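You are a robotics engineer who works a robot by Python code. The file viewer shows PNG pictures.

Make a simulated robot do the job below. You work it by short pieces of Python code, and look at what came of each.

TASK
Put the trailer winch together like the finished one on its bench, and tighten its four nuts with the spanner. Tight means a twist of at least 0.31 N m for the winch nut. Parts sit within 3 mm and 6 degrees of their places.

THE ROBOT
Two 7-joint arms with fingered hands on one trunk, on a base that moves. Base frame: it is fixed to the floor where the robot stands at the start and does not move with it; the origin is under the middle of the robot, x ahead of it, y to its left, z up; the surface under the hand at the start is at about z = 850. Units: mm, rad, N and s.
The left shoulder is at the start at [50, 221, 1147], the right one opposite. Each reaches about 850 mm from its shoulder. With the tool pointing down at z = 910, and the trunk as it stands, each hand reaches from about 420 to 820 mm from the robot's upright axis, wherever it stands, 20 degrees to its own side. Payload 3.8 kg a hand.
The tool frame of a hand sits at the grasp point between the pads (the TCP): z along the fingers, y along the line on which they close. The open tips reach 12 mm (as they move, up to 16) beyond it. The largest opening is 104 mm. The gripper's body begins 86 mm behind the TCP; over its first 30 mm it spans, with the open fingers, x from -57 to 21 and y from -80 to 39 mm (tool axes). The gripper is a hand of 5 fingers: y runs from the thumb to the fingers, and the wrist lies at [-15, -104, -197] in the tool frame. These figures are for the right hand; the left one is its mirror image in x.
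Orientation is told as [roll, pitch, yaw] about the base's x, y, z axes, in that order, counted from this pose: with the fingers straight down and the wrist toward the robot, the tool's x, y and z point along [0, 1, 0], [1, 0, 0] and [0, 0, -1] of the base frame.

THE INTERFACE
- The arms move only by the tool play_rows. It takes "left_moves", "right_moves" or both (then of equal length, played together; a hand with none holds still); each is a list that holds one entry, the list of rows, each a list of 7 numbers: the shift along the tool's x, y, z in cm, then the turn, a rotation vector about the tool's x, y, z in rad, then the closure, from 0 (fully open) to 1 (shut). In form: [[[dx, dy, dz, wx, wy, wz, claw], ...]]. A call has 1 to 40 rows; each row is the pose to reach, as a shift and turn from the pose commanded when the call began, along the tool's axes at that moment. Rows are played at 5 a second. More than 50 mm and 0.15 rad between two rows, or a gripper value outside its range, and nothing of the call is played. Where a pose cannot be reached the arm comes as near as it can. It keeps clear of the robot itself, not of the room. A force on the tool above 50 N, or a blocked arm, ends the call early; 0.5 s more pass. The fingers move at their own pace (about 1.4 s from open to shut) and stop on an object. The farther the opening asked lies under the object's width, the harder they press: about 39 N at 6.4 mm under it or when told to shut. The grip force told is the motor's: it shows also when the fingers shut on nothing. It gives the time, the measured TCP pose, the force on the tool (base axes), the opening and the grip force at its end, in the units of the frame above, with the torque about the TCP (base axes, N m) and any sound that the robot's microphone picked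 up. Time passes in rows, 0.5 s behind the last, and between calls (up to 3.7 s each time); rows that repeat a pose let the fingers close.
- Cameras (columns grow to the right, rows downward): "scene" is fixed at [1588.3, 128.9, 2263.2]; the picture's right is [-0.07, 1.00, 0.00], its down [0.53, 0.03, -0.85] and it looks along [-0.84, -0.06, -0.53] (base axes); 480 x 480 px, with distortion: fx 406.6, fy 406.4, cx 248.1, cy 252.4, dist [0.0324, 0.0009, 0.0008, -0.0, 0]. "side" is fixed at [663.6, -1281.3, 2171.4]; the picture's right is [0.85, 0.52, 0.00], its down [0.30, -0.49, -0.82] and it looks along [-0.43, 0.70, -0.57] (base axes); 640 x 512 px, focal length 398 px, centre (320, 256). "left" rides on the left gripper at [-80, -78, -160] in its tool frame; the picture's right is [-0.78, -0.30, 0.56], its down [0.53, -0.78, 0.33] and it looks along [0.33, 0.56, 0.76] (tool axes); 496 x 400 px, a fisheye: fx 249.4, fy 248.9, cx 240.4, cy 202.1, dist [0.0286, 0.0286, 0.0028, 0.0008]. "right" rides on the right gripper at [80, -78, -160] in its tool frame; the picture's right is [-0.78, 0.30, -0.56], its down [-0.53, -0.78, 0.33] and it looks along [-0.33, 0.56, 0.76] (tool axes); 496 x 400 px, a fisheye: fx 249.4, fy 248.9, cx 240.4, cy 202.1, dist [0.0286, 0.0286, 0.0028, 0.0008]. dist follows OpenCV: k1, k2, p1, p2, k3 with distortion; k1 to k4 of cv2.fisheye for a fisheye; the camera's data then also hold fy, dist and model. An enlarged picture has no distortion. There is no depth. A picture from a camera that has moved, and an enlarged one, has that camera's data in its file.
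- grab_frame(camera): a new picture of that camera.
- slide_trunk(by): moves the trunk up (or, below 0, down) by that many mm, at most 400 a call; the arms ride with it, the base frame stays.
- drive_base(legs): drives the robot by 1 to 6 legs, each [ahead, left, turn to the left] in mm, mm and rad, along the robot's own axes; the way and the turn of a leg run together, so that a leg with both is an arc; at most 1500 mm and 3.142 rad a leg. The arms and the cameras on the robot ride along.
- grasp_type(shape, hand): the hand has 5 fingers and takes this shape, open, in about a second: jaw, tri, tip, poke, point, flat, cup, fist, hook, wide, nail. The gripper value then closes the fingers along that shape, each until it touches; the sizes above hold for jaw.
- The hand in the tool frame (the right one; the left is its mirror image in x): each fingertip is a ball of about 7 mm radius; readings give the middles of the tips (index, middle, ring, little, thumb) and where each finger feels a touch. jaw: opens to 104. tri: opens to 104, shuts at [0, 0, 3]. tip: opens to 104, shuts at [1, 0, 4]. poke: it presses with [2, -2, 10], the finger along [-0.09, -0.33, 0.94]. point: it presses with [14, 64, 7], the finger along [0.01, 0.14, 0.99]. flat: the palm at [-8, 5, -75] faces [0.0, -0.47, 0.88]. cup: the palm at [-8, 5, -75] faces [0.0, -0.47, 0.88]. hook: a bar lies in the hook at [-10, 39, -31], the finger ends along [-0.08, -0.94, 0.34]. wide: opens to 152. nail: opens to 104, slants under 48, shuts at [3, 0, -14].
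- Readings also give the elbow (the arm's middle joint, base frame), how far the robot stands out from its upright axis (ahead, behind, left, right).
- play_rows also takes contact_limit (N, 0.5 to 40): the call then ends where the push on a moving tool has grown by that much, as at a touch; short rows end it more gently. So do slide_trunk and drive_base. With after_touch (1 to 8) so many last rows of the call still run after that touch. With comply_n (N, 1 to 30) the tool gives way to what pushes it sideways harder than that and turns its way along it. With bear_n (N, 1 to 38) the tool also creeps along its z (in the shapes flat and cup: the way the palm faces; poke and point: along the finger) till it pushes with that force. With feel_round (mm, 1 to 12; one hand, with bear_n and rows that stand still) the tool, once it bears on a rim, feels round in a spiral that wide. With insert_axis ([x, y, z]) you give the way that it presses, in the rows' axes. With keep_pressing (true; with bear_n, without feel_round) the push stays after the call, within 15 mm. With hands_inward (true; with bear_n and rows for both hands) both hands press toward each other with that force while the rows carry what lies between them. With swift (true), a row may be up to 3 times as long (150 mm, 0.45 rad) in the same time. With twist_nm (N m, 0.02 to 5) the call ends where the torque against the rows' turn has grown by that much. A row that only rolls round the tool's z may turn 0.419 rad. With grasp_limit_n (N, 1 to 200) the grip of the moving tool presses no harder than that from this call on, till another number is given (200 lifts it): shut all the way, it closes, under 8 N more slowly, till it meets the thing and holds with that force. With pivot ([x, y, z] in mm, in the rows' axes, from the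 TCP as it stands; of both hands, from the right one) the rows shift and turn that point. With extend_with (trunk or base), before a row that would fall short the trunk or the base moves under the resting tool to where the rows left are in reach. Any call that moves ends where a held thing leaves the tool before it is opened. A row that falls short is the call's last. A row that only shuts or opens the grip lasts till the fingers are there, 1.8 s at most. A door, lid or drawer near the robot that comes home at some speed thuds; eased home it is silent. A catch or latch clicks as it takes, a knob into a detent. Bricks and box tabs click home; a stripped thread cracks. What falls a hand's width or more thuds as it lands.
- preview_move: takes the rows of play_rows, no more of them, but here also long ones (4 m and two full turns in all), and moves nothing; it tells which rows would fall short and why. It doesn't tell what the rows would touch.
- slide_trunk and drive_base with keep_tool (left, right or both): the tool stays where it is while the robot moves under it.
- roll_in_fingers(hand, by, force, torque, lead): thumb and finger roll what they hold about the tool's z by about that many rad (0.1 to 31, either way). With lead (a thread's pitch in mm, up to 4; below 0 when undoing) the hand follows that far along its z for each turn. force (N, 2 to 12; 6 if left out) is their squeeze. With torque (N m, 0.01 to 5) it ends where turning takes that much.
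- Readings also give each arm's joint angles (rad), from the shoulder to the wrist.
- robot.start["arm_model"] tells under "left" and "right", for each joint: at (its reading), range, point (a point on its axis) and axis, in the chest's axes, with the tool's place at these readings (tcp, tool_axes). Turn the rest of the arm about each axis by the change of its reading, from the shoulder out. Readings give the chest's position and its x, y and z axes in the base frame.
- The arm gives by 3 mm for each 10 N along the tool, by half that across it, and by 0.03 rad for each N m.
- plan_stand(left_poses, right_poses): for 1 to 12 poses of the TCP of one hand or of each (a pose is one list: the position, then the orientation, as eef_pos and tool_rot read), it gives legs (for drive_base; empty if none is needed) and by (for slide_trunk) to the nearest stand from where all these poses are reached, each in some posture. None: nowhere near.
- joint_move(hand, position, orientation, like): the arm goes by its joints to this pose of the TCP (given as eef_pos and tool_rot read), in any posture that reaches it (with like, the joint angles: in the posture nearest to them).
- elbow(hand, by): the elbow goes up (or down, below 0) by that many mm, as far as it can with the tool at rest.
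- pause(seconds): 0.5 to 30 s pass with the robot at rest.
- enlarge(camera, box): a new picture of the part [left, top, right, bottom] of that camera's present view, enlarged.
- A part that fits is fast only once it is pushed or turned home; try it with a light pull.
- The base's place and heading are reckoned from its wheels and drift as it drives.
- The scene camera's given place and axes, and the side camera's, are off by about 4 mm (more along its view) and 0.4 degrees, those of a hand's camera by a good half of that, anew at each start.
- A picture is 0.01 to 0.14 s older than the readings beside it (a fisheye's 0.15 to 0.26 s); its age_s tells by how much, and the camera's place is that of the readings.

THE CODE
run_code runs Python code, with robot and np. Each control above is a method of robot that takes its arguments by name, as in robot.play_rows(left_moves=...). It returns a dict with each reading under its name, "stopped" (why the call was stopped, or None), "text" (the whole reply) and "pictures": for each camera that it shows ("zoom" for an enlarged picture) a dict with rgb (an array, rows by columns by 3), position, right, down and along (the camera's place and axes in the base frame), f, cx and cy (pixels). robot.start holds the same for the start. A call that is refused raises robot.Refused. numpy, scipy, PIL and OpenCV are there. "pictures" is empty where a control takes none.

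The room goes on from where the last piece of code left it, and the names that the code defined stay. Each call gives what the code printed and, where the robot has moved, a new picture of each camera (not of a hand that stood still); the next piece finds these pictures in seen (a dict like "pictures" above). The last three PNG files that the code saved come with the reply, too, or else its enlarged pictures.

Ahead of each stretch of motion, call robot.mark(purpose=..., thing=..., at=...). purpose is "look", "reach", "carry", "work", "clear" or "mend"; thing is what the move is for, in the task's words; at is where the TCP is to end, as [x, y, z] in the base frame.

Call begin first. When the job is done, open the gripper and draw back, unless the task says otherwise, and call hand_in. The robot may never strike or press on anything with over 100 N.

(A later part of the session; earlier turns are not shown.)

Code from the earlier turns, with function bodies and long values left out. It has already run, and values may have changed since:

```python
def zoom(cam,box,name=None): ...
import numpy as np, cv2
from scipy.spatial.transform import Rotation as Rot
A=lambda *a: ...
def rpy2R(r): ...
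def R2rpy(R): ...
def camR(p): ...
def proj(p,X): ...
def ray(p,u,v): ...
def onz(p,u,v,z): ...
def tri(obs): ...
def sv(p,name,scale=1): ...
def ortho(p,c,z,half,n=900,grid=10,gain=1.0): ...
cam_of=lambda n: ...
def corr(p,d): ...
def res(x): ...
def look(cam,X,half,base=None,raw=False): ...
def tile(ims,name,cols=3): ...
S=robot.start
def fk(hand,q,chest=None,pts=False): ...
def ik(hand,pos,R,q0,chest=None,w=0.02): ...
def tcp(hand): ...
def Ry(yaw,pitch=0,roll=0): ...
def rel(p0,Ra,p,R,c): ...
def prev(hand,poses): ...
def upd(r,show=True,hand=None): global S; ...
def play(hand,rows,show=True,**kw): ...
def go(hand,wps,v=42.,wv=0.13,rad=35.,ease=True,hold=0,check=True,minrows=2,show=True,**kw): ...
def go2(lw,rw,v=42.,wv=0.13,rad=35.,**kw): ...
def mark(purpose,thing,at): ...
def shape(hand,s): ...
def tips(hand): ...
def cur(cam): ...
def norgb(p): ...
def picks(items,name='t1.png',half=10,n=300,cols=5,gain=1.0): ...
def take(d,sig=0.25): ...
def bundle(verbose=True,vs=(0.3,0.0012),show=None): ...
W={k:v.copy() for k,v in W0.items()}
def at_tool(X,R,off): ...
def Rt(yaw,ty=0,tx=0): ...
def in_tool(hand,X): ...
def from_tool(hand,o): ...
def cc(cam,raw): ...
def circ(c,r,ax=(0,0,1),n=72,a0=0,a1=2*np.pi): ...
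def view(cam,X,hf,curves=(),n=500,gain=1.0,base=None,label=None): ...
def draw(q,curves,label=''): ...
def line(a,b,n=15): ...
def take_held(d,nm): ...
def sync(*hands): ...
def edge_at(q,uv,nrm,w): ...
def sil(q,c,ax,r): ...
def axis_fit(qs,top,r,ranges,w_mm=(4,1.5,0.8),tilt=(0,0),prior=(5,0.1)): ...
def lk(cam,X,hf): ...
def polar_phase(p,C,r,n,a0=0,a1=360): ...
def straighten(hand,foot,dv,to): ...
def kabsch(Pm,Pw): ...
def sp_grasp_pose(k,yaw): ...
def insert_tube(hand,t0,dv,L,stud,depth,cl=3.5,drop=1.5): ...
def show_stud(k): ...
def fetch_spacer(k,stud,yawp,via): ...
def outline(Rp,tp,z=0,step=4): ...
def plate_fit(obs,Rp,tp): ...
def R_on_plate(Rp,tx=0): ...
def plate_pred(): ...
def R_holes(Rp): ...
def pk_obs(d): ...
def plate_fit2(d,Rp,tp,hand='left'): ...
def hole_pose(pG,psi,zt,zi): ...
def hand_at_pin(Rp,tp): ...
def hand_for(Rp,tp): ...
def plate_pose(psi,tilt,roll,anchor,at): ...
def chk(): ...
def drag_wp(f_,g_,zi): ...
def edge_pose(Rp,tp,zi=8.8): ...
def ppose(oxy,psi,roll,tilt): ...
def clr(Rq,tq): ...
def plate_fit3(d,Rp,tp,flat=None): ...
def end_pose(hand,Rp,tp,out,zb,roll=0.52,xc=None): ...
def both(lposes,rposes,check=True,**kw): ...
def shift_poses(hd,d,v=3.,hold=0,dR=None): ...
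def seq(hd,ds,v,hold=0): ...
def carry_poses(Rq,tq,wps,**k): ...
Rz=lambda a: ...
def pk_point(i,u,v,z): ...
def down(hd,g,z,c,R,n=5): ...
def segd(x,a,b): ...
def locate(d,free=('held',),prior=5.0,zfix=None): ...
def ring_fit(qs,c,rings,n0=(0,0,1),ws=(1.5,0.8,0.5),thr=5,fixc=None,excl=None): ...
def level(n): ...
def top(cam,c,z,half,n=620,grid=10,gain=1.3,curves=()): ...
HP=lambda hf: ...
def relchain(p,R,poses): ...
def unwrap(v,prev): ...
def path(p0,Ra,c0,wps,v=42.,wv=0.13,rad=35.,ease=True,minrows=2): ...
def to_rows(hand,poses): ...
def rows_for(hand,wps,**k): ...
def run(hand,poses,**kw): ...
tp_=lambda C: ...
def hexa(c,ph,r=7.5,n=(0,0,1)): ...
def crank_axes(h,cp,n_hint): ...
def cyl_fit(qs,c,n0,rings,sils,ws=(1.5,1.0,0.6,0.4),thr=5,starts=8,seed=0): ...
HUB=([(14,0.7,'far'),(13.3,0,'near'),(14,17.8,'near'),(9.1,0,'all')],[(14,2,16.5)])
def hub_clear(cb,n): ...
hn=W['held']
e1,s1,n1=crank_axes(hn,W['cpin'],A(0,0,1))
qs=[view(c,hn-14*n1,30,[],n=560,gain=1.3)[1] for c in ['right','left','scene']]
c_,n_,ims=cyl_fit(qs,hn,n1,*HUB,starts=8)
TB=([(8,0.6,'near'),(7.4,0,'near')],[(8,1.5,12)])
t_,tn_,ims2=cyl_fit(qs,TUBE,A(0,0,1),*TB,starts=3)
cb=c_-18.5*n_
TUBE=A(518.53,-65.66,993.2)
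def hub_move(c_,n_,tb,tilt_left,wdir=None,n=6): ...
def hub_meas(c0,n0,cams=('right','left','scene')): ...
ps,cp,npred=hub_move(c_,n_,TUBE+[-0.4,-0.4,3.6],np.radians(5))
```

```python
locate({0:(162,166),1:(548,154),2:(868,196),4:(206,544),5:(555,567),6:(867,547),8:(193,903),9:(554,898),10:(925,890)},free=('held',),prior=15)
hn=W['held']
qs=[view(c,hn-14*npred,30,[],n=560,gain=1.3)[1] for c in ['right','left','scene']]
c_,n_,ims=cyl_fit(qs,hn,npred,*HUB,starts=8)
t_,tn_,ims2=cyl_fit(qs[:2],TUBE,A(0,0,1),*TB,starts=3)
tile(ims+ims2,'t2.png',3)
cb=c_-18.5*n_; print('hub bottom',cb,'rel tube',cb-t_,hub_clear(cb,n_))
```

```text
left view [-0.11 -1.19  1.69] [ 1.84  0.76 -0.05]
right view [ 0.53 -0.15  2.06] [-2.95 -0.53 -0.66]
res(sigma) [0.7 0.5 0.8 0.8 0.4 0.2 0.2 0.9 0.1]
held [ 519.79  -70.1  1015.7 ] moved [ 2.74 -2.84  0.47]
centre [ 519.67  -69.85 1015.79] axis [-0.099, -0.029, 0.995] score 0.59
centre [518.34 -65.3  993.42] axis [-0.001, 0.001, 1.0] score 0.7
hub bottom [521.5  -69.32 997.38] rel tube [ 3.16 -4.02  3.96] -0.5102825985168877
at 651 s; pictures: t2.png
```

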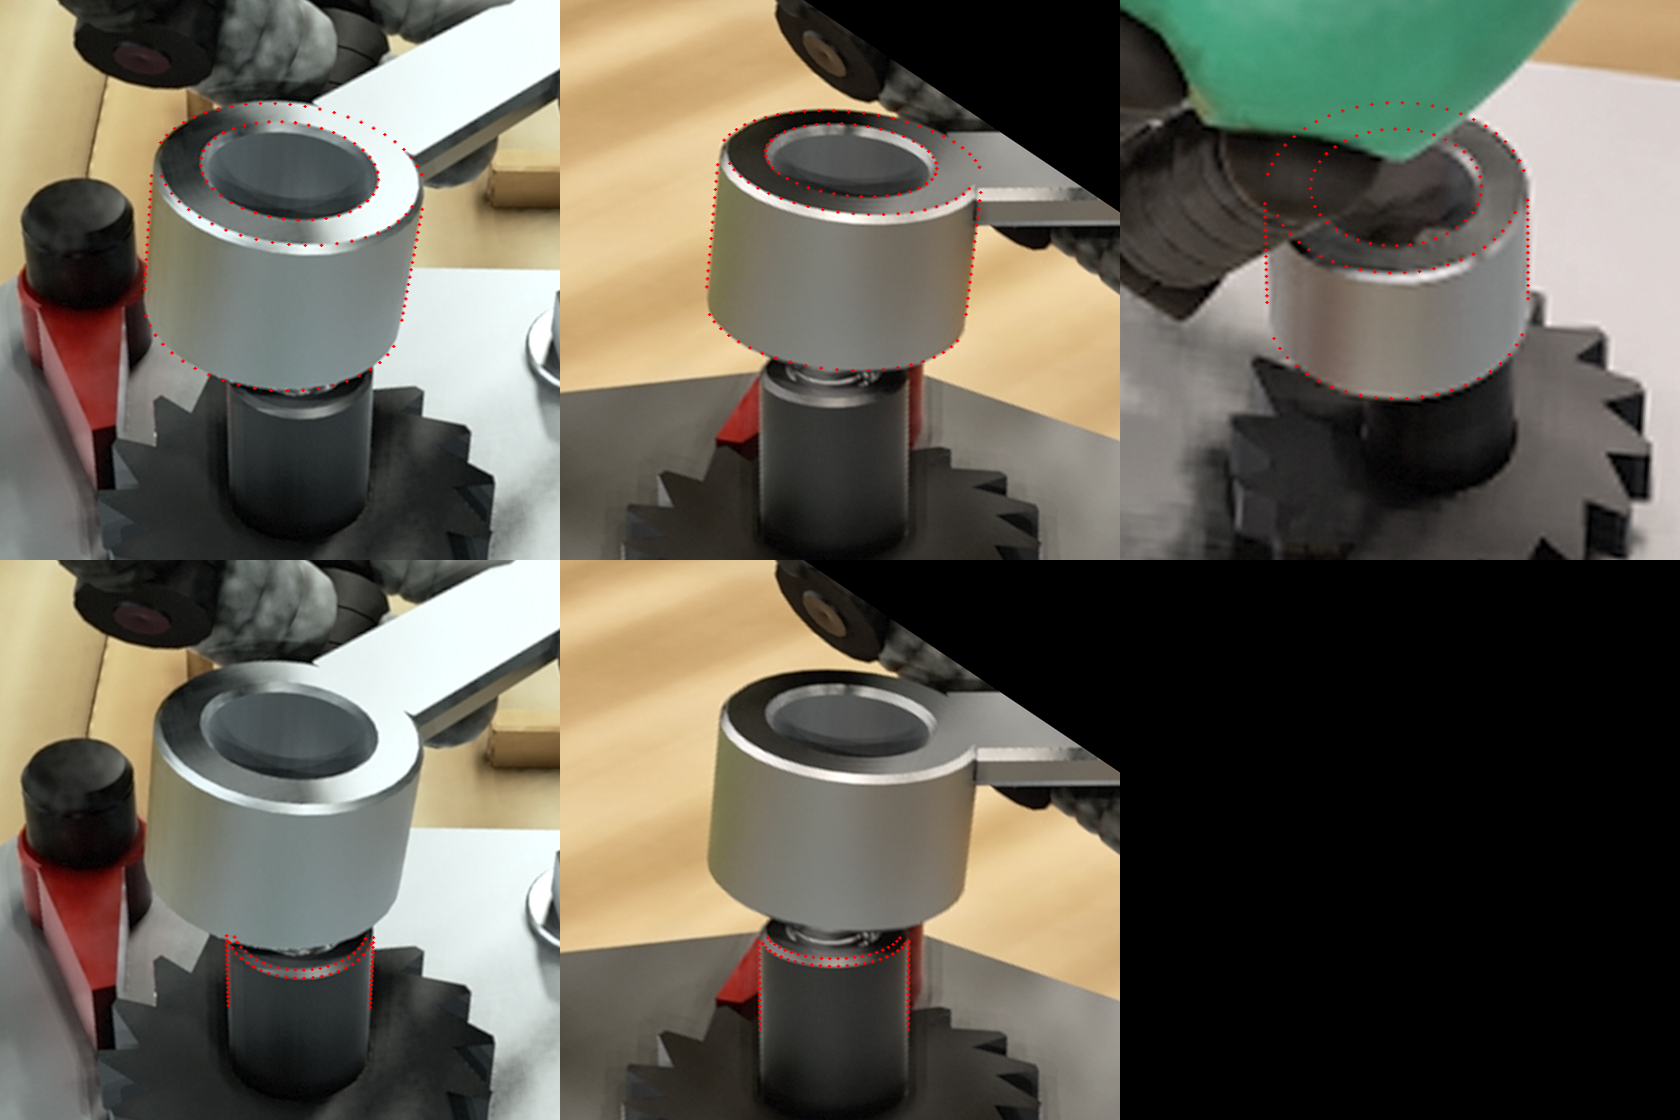

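```python
T=tips('right'); print(T[[0,1,4]])
p,R=tcp('right'); print([ (p+R@A(t)).round(1) for t in S['right_touch'] if not isinstance(t,str) and t is not None])
W['cpin']=c_+124.6*A(np.cos(np.radians(-131)),np.sin(np.radians(-131)),-0.08)+27.5*n_
picks([('side','cpin',20),('scene','cpin',20)],gain=1.3,n=360,cols=4)
ims=[]; X=A(495,-100,1005)
for c,hf in [('right',45),('side',50)]:
    im,q=view(c,X,hf,[],n=700,gain=1.3)
    ims.append(draw(q,[circ(T[i],7,ax=T[i]-q['position'],n=36) for i in (0,1,4)],c))
tile(ims,'t2.png',2)
```

```text
[[ 502.21 -101.25 1000.5 ]
 [ 499.67 -116.25 1009.94]
 [ 482.1   -95.99 1008.72]]
[array([ 508.7,  -98.9, 1009.1]), array([ 495.8, -113.6, 1009. ]), array([ 486.3,  -99.9, 1009.6])]
at 651 s; pictures: t1.png, t2.png
```

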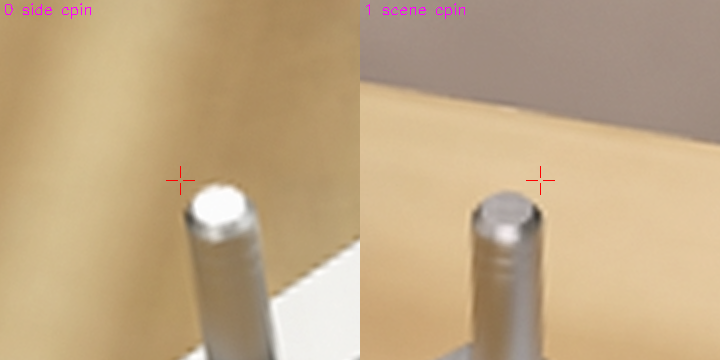

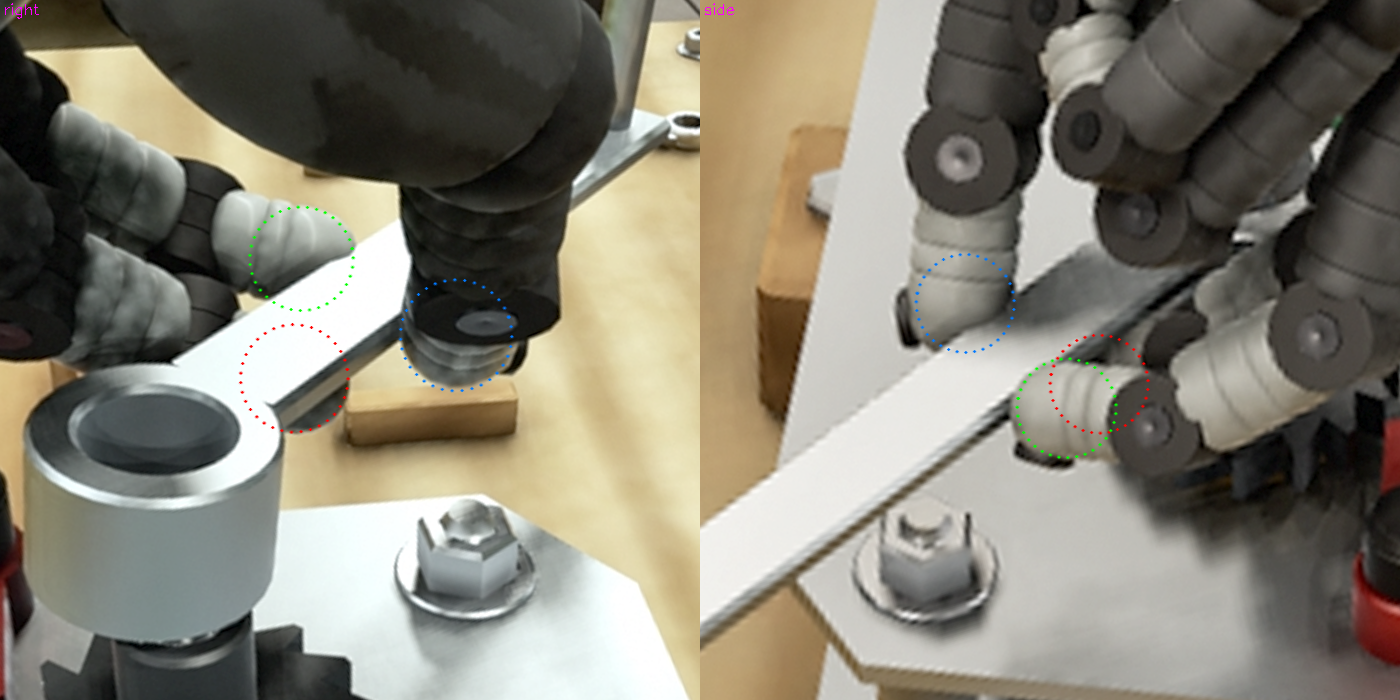

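```python
TUBE=A(518.45,-65.5,993.3)
earm=A(np.cos(np.radians(-133)),np.sin(np.radians(-133)),0); side_=A(earm[1],-earm[0],0); print(side_)
ps,cp,npred=hub_move(c_,n_,TUBE+4.0*side_+[0,0,3.4],np.radians(2.5),wdir=earm,n=8)
mark('mend','crank',ps[-1][0]); print(ps[-1][0]-tcp('right')[0])
r=run('right',ps+[ps[-1]],contact_limit=3); print(S['right_fingertips'])
W['held']=TUBE+[0,0,22]
picks([('right','held',18),('left','held',18),('scene','held',18),('right','tube',12),('right','sNR',10),('right','axle',10),('right','sFL',10),('left','tube',12),('left','sNL',10),('left','axle',10),('left','sNR',10)],gain=1.3,n=360,cols=4)
```

```text
[-0.73  0.68  0.  ]
[-5.01  6.44  1.18]
R t 653.4 pos [486.2, -93.0, 1009.8] rot [-0.643, 0.278, -0.503] F [0.3, 0.3, -1.4] T [-0.01, -0.01, -0.04] w 12.7 gf 10.5
    right_touch: [[6.1, 11.4, -8.8], [-6.8, 9.0, 4.1], -, -, [-0.5, -6.1, 1.8]] | right joints allow a turn about the tool's z of: [0.873, -1.047]
[[8.5, 9.7, 2.3], [-9.1, 13.6, 3.2], [-24.8, -4.9, -65.3], [-37.5, -6.3, -69.6], [-0.2, -11.7, 1.8]]
at 653 s; pictures: scene, right, side, t1.png
```

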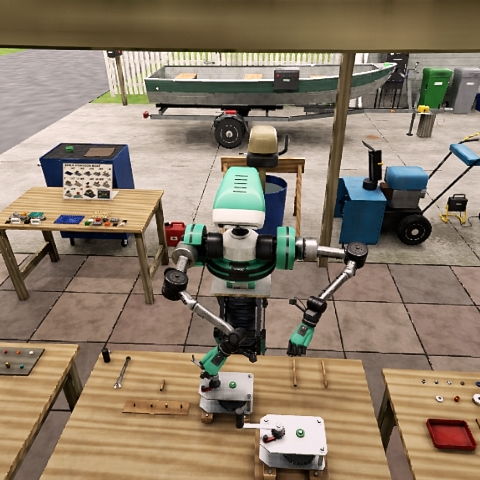

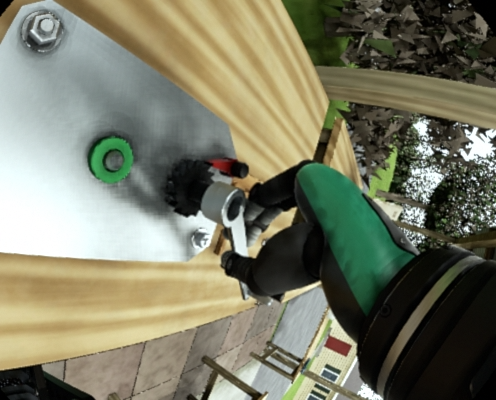

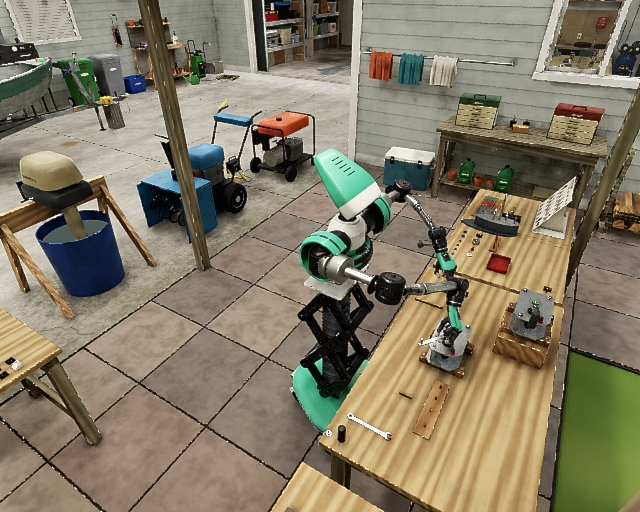

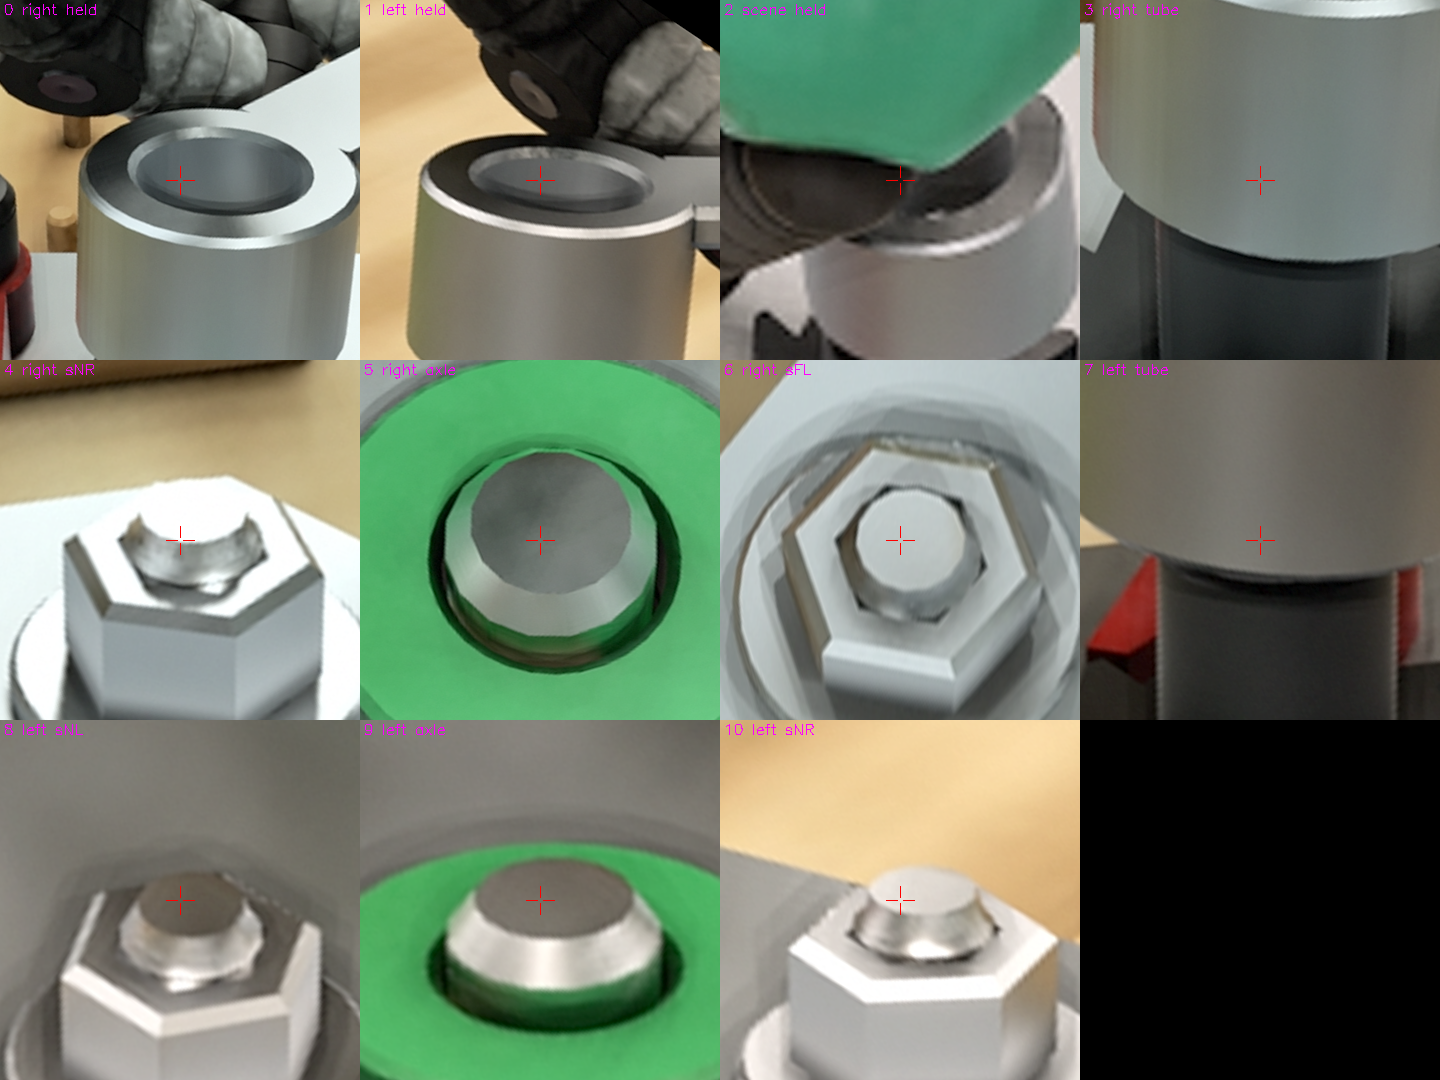

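```python
locate({0:(220,170),1:(561,179),4:(194,510),5:(551,522),6:(911,539),8:(192,903),9:(553,898),10:(924,890)},free=('held',),prior=15)
hn=W['held']
qs=[view(c,hn-14*npred,30,[],n=560,gain=1.3)[1] for c in ['right','left','scene']]
c_,n_,ims=cyl_fit(qs,hn,npred,*HUB,starts=8)
t_,tn_,ims2=cyl_fit(qs,TUBE,A(0,0,1),[],[(8,7,15)],starts=2)
tile(ims+ims2,'t2.png',3)
cb=c_-18.5*n_; print('hub bottom',cb,'rel tube',cb-t_,cb-TUBE,hub_clear(cb,n_))
```

```text
left view [ 0.2 -1.1  1.4] [ 1.74  1.94 -0.28]
right view [-0.88 -0.51  0.52] [-3.63  1.39  0.24]
res(sigma) [0.2 0.1 0.2 0.2 0.1 0.1 0.6 0.3]
held [ 515.18  -63.2  1016.42] moved [-3.27  2.3   1.12]
centre [ 515.12  -63.17 1016.54] axis [-0.049, -0.086, 0.995] score 0.65
centre [518.52 -65.61 993.3 ] axis [0.01, -0.013, 1.0] score 0.74
hub bottom [516.03 -61.58 998.13] rel tube [-2.5   4.03  4.83] [-2.42  3.92  4.83] -0.306219817390355
at 653 s; pictures: t2.png
```

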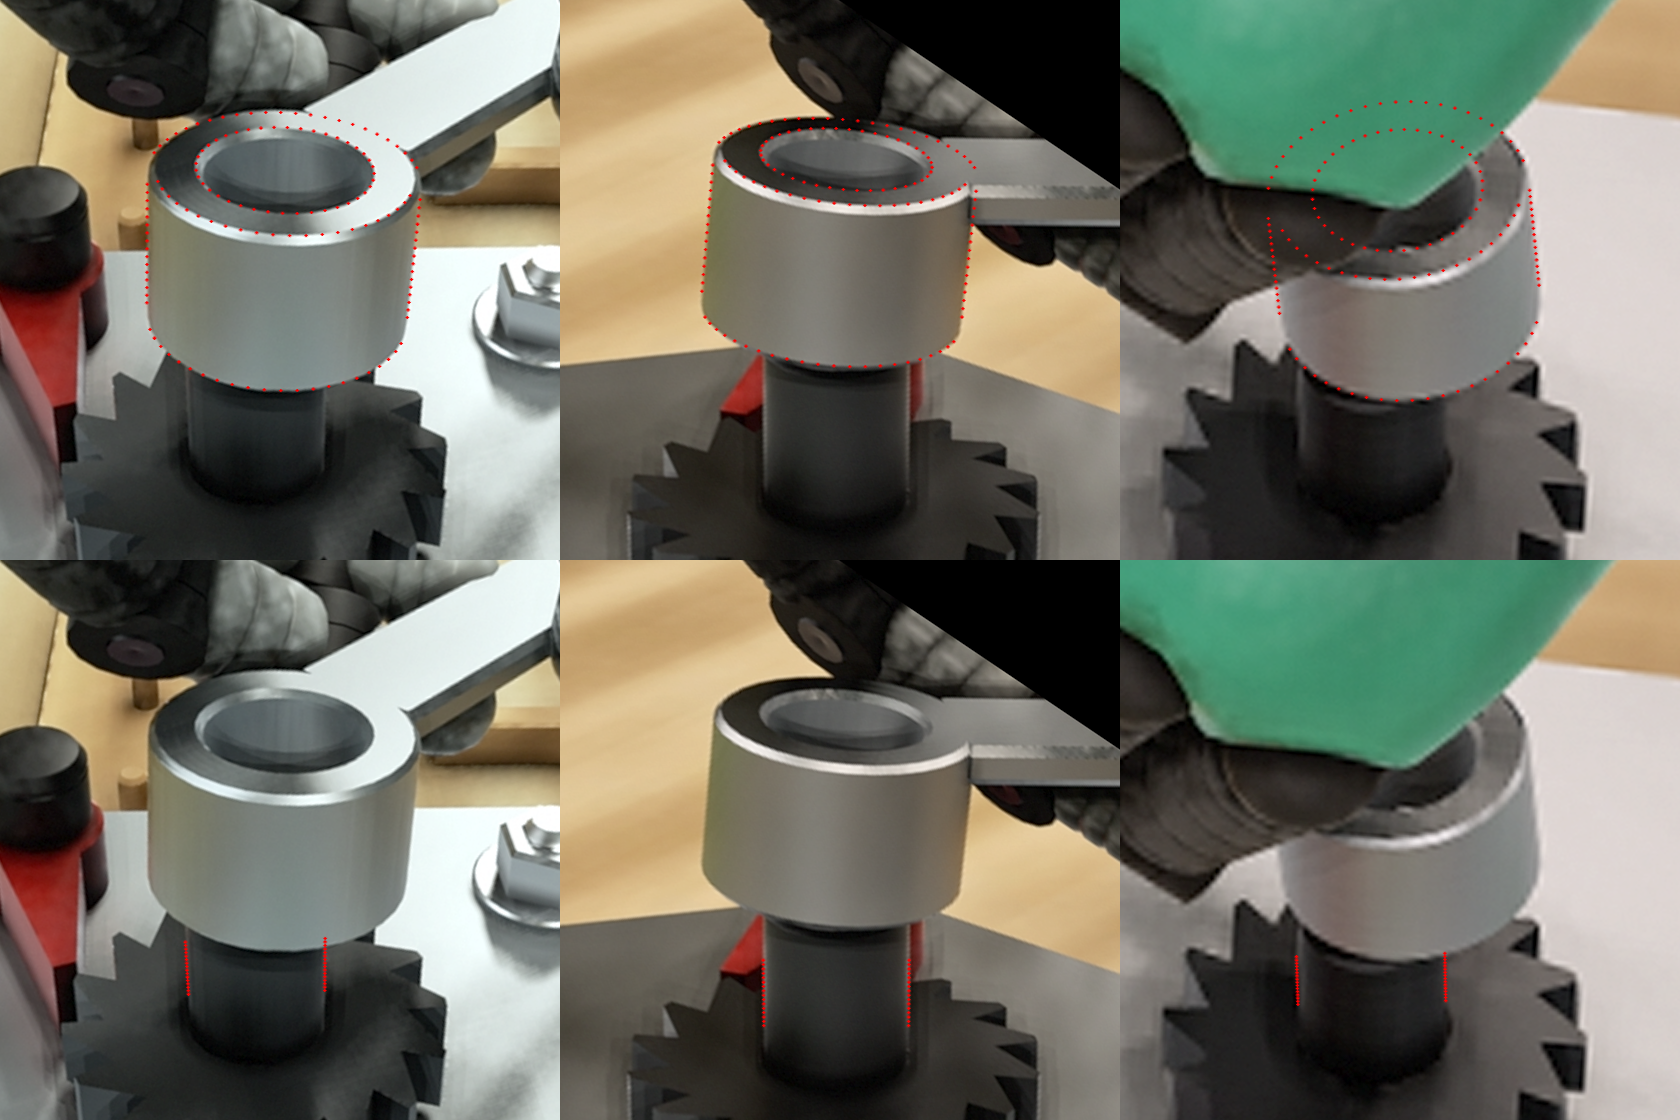

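```python
ps,cp,npred=hub_move(c_,n_,TUBE+[0,0,2.0],np.radians(1.0),wdir=earm,n=7)
mark('mend','crank',ps[-1][0]); print(ps[-1][0]-tcp('right')[0])
r=run('right',ps+[ps[-1]],contact_limit=3); print(S['right_fingertips'])
def hub_measure(cp,npred,show=True):
    cams=['right','left','scene']
    # pin each hand view on the tube's foot and the landmarks by a small shift
    qs=[view(c,cp-14*npred,30,[],n=560,gain=1.3)[1] for c in cams]
    c_,n_,ims=cyl_fit(qs,cp,npred,*HUB,starts=8,ws=(2.5,1.5,1.0,0.6,0.4))
    lo=max(7,TUBE[2]-(cp[2]-18.5)+9)
    t_,tn_,ims2=cyl_fit(qs,TUBE,A(0,0,1),[],[(8,lo,16)],starts=2,ws=(2,1,0.5))
    tile(ims+ims2,'t2.png',3); cb=c_-18.5*n_
    print('hub bottom',cb,'rel tube',cb-(t_-tn_*11+[0,0,11]))
    return c_,n_
W['held']=cp
picks([('right','held',18),('left','held',18),('scene','held',18),('right','tube',12),('right','sNR',10),('right','axle',10),('right','sFL',10),('left','tube',12),('left','sNL',10),('left','axle',10),('left','sNR',10)],gain=1.3,n=360,cols=4)
```

```text
[ 2.91 -2.93  0.53]
R t 655.2 pos [490.2, -95.8, 1009.9] rot [-0.725, 0.28, -0.521] F [0.4, 0.2, -0.8] T [0.02, 0.04, 0.04] w 12.0 gf 10.4
    right_touch: [[6.8, 11.1, -9.6], [-7.6, 8.7, 3.7], -, -, [-1.0, -5.4, 1.9]] | right joints allow a turn about the tool's z of: [0.698, -1.047]
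[[7.8, 9.0, 1.7], [-7.7, 14.0, 3.5], [-24.8, -4.9, -65.3], [-37.5, -6.3, -69.6], [-0.2, -11.7, 1.8]]
at 655 s; pictures: scene, right, side, t1.png
```

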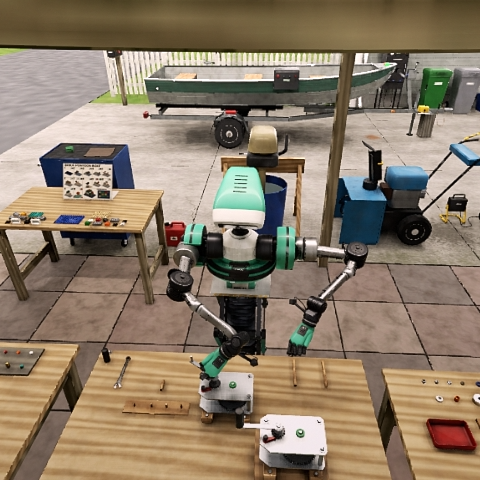

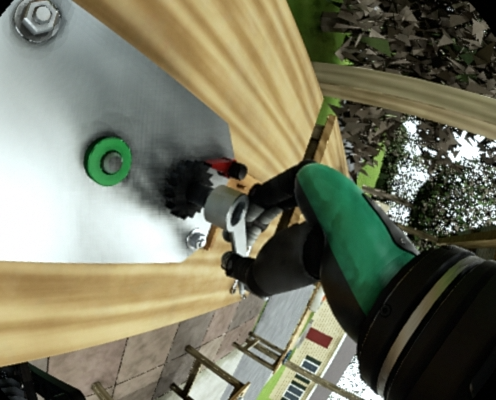

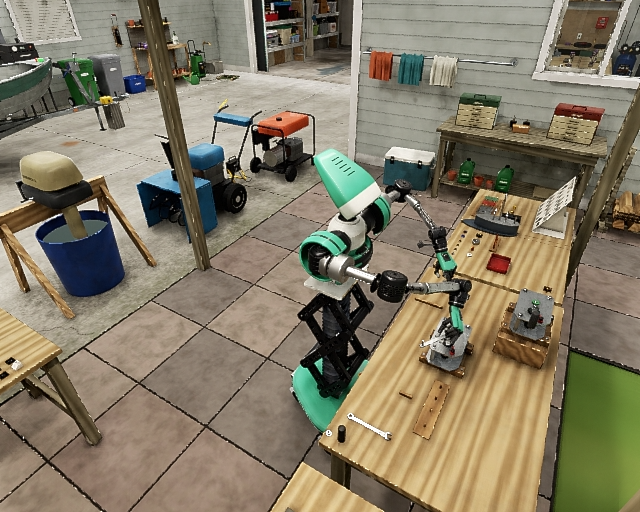

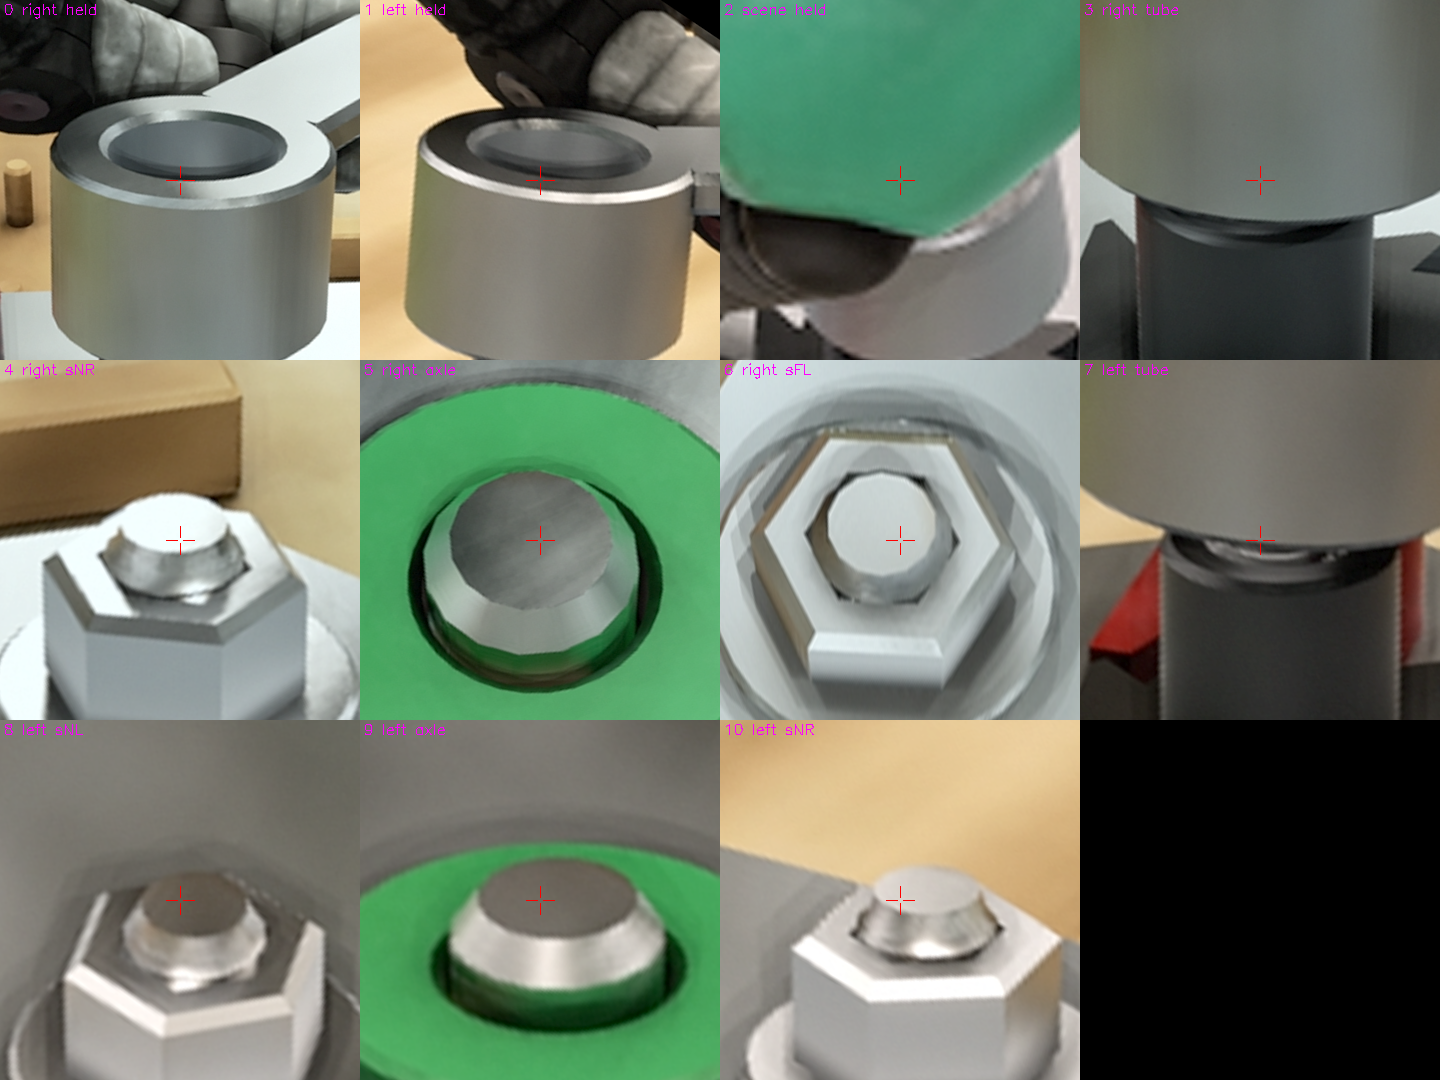

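```python
locate({0:(193,145),1:(559,148),4:(175,523),5:(532,541),6:(881,525),8:(195,903),9:(557,898),10:(928,890)},free=('held',),prior=15)
c_,n_=hub_measure(W['held'],npred)
```

```text
left view [ 0.07 -1.07  1.56] [1.85 1.73 0.08]
right view [-0.82  0.34  1.68] [-1.04  1.42  0.15]
res(sigma) [0.5 0.3 0.5 0.3 0.2 0.1 0.6 0.2]
held [ 516.52  -64.66 1017.4 ] moved [-1.71  1.08  3.6 ]
centre [ 516.54  -64.53 1017.56] axis [-0.027, -0.101, 0.995] score 0.57
centre [518.7  -65.78 993.29] axis [0.022, -0.03, 0.999] score 0.74
hub bottom [517.04 -62.66 999.16] rel tube [-1.42  2.79  5.87]
at 655 s; pictures: t2.png
```

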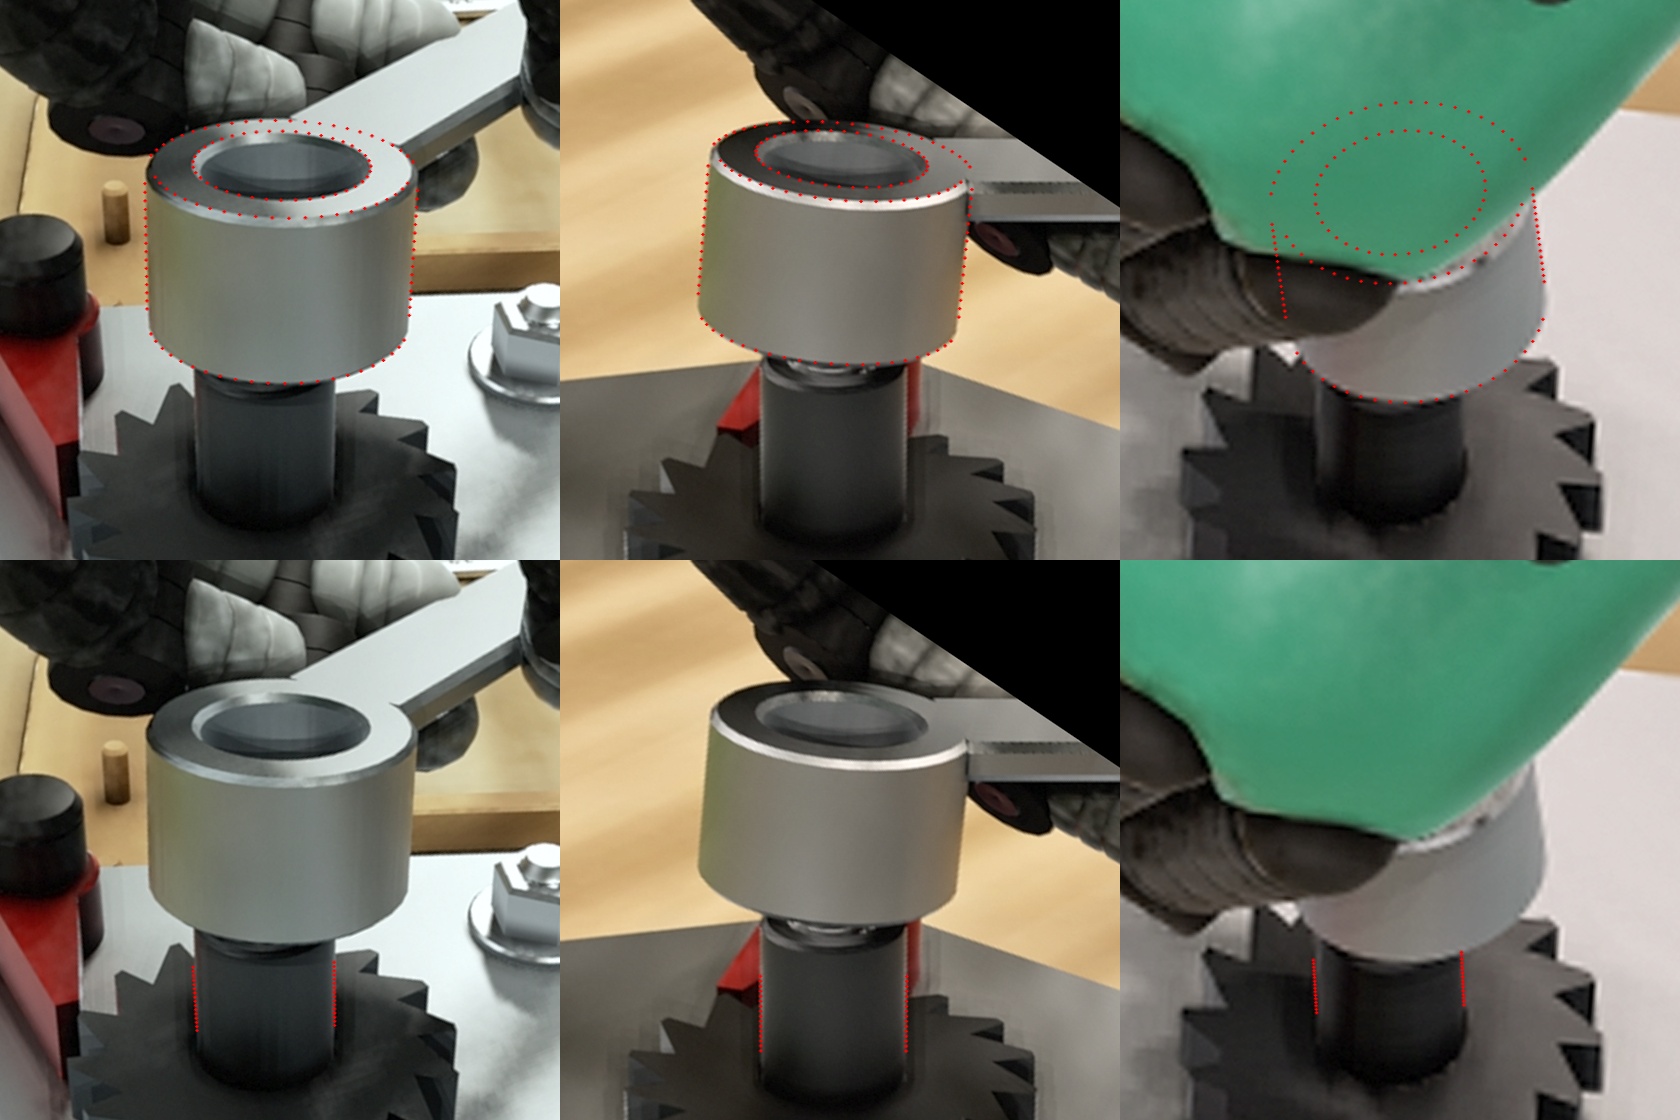

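```python
p,R=tcp('right'); cb=c_-18.5*n_
rv=Rot.from_matrix(level(n_)).as_rotvec()
seq=[(0.25,A(0.1,-1.0,3.3)),(0.4,A(0.2,-1.4,0.8)),(0.55,A(0.25,-1.4,-1.8)),(0.7,A(0.3,-1.3,-4.0)),(0.85,A(0.3,-1.2,-6.0)),(0.95,A(0.3,-1.2,-7.5))]
ps=[]
for s,d in seq:
    L=Rot.from_rotvec(rv*s).as_matrix(); ps.append((TUBE+d+L@(p-cb),L@R,1.0))
mark('mend','crank',ps[-1][0]); print(ps[-1][0]-p)
r=run('right',ps,contact_limit=4); print(S['right_fingertips'])
ims=[]; X=A(515,-72,998)
for c,hf in [('right',36),('left',36),('scene',45),('side',70)]:
    im,q=view(c,X,hf,[circ(TUBE,8,n=24)],n=600,gain=1.3); ims.append(im)
tile(ims,'t1.png',2)
```

```text
[ 2.04 -2.82 -9.55]
R t 656.7 pos [492.4, -100.4, 1000.4] rot [-0.827, 0.253, -0.549] F [0.1, 0.1, -1.3] T [0.03, 0.01, -0.01] w 11.9 gf 10.6
    right_touch: [[4.1, 10.7, -7.9], [-7.5, 8.9, 4.1], -, -, [-0.9, -6.0, 2.9]] | right joints allow a turn about the tool's z of: [0.524, -1.047]
[[6.6, 8.0, 1.7], [-7.6, 13.0, 2.5], [-24.8, -4.9, -65.3], [-37.5, -6.3, -69.6], [0.9, -11.3, 3.3]]
at 657 s; pictures: scene, right, side, t1.png
```

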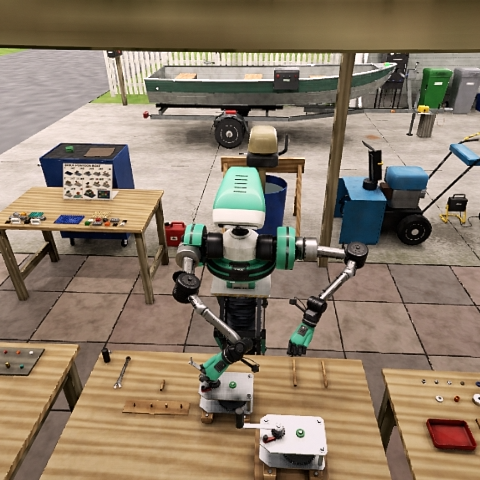

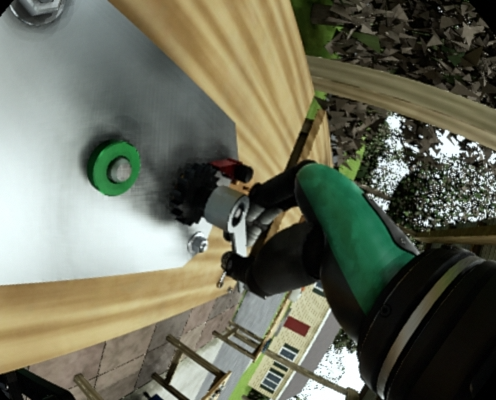

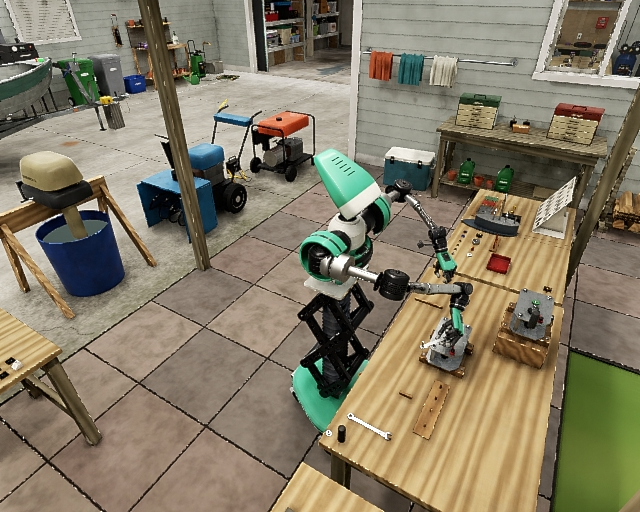

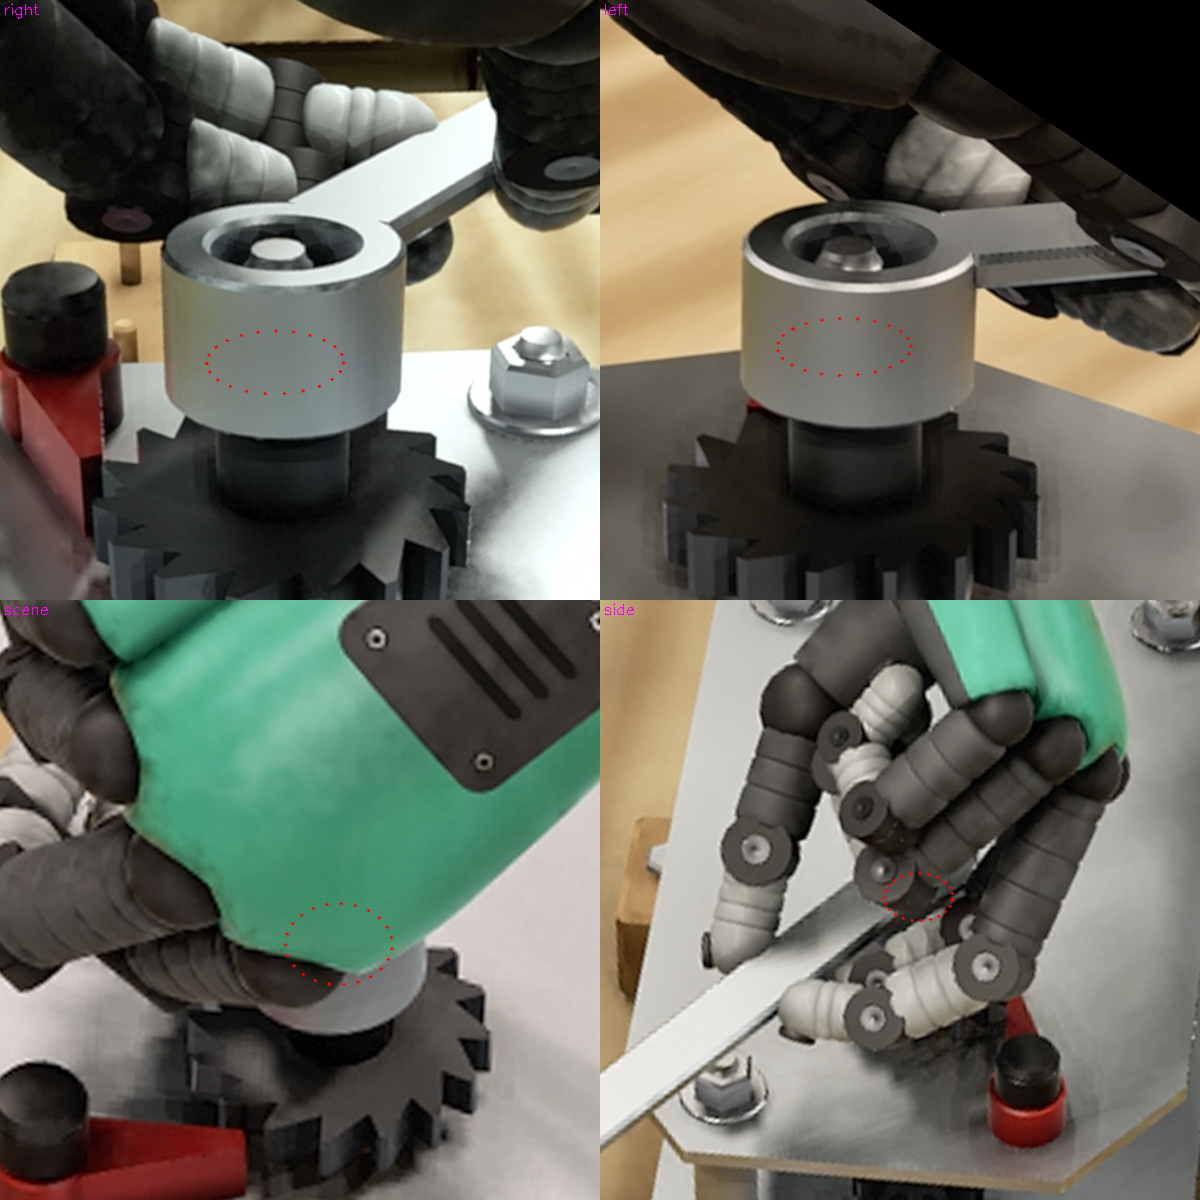

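```python
p,R=tcp('right'); print(tips('right')[[0,1,4]])
mark('carry','crank',p+[0,0,-12.5])
r=go('right',[(p+[0,0,-12.5],None,None)],v=2.6,contact_limit=3.5); print(S['right_fingertips'])
ims=[]; X=A(515,-72,990); hn=A(518.5,-65.5,992.8)
for c,hf in [('right',36),('left',36),('scene',45),('side',70)]:
    im,q=view(c,X,hf,[circ(hn,13.3,n=36),circ(hn-[0,0,17.8],14,n=36)],n=600,gain=1.3); ims.append(im)
tile(ims,'t1.png',2)
```

```text
[[ 499.4  -100.91  992.58]
 [ 500.32 -113.44 1000.92]
 [ 481.5   -95.86 1000.42]]
R t 658.8 pos [492.0, -99.3, 991.7] rot [-0.825, 0.252, -0.551] F [-1.3, -0.6, 0.2] T [0.02, -0.01, 0.02] w 11.4 gf 11.0
STOPPED: stopped in row 7 (right hand): the force on the tool changed by as much as was asked; the commanded pose now lies on the row's line, as far along as the tool got
    right_touch: [-, [-7.2, 9.0, 4.4], -, -, [-0.9, -6.4, 1.9]] | right joints allow a turn about the tool's z of: [0.524, -1.047] | stopped in row 7 (right hand): the force on the tool changed by as much as was asked; the commanded pose now lies on the row's line, as far along as the tool got
[[6.6, 8.0, 1.7], [-7.6, 13.0, 2.5], [-24.8, -4.9, -65.3], [-37.5, -6.3, -69.6], [-0.1, -11.1, 2.4]]
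at 659 s; pictures: scene, right, side, t1.png
```

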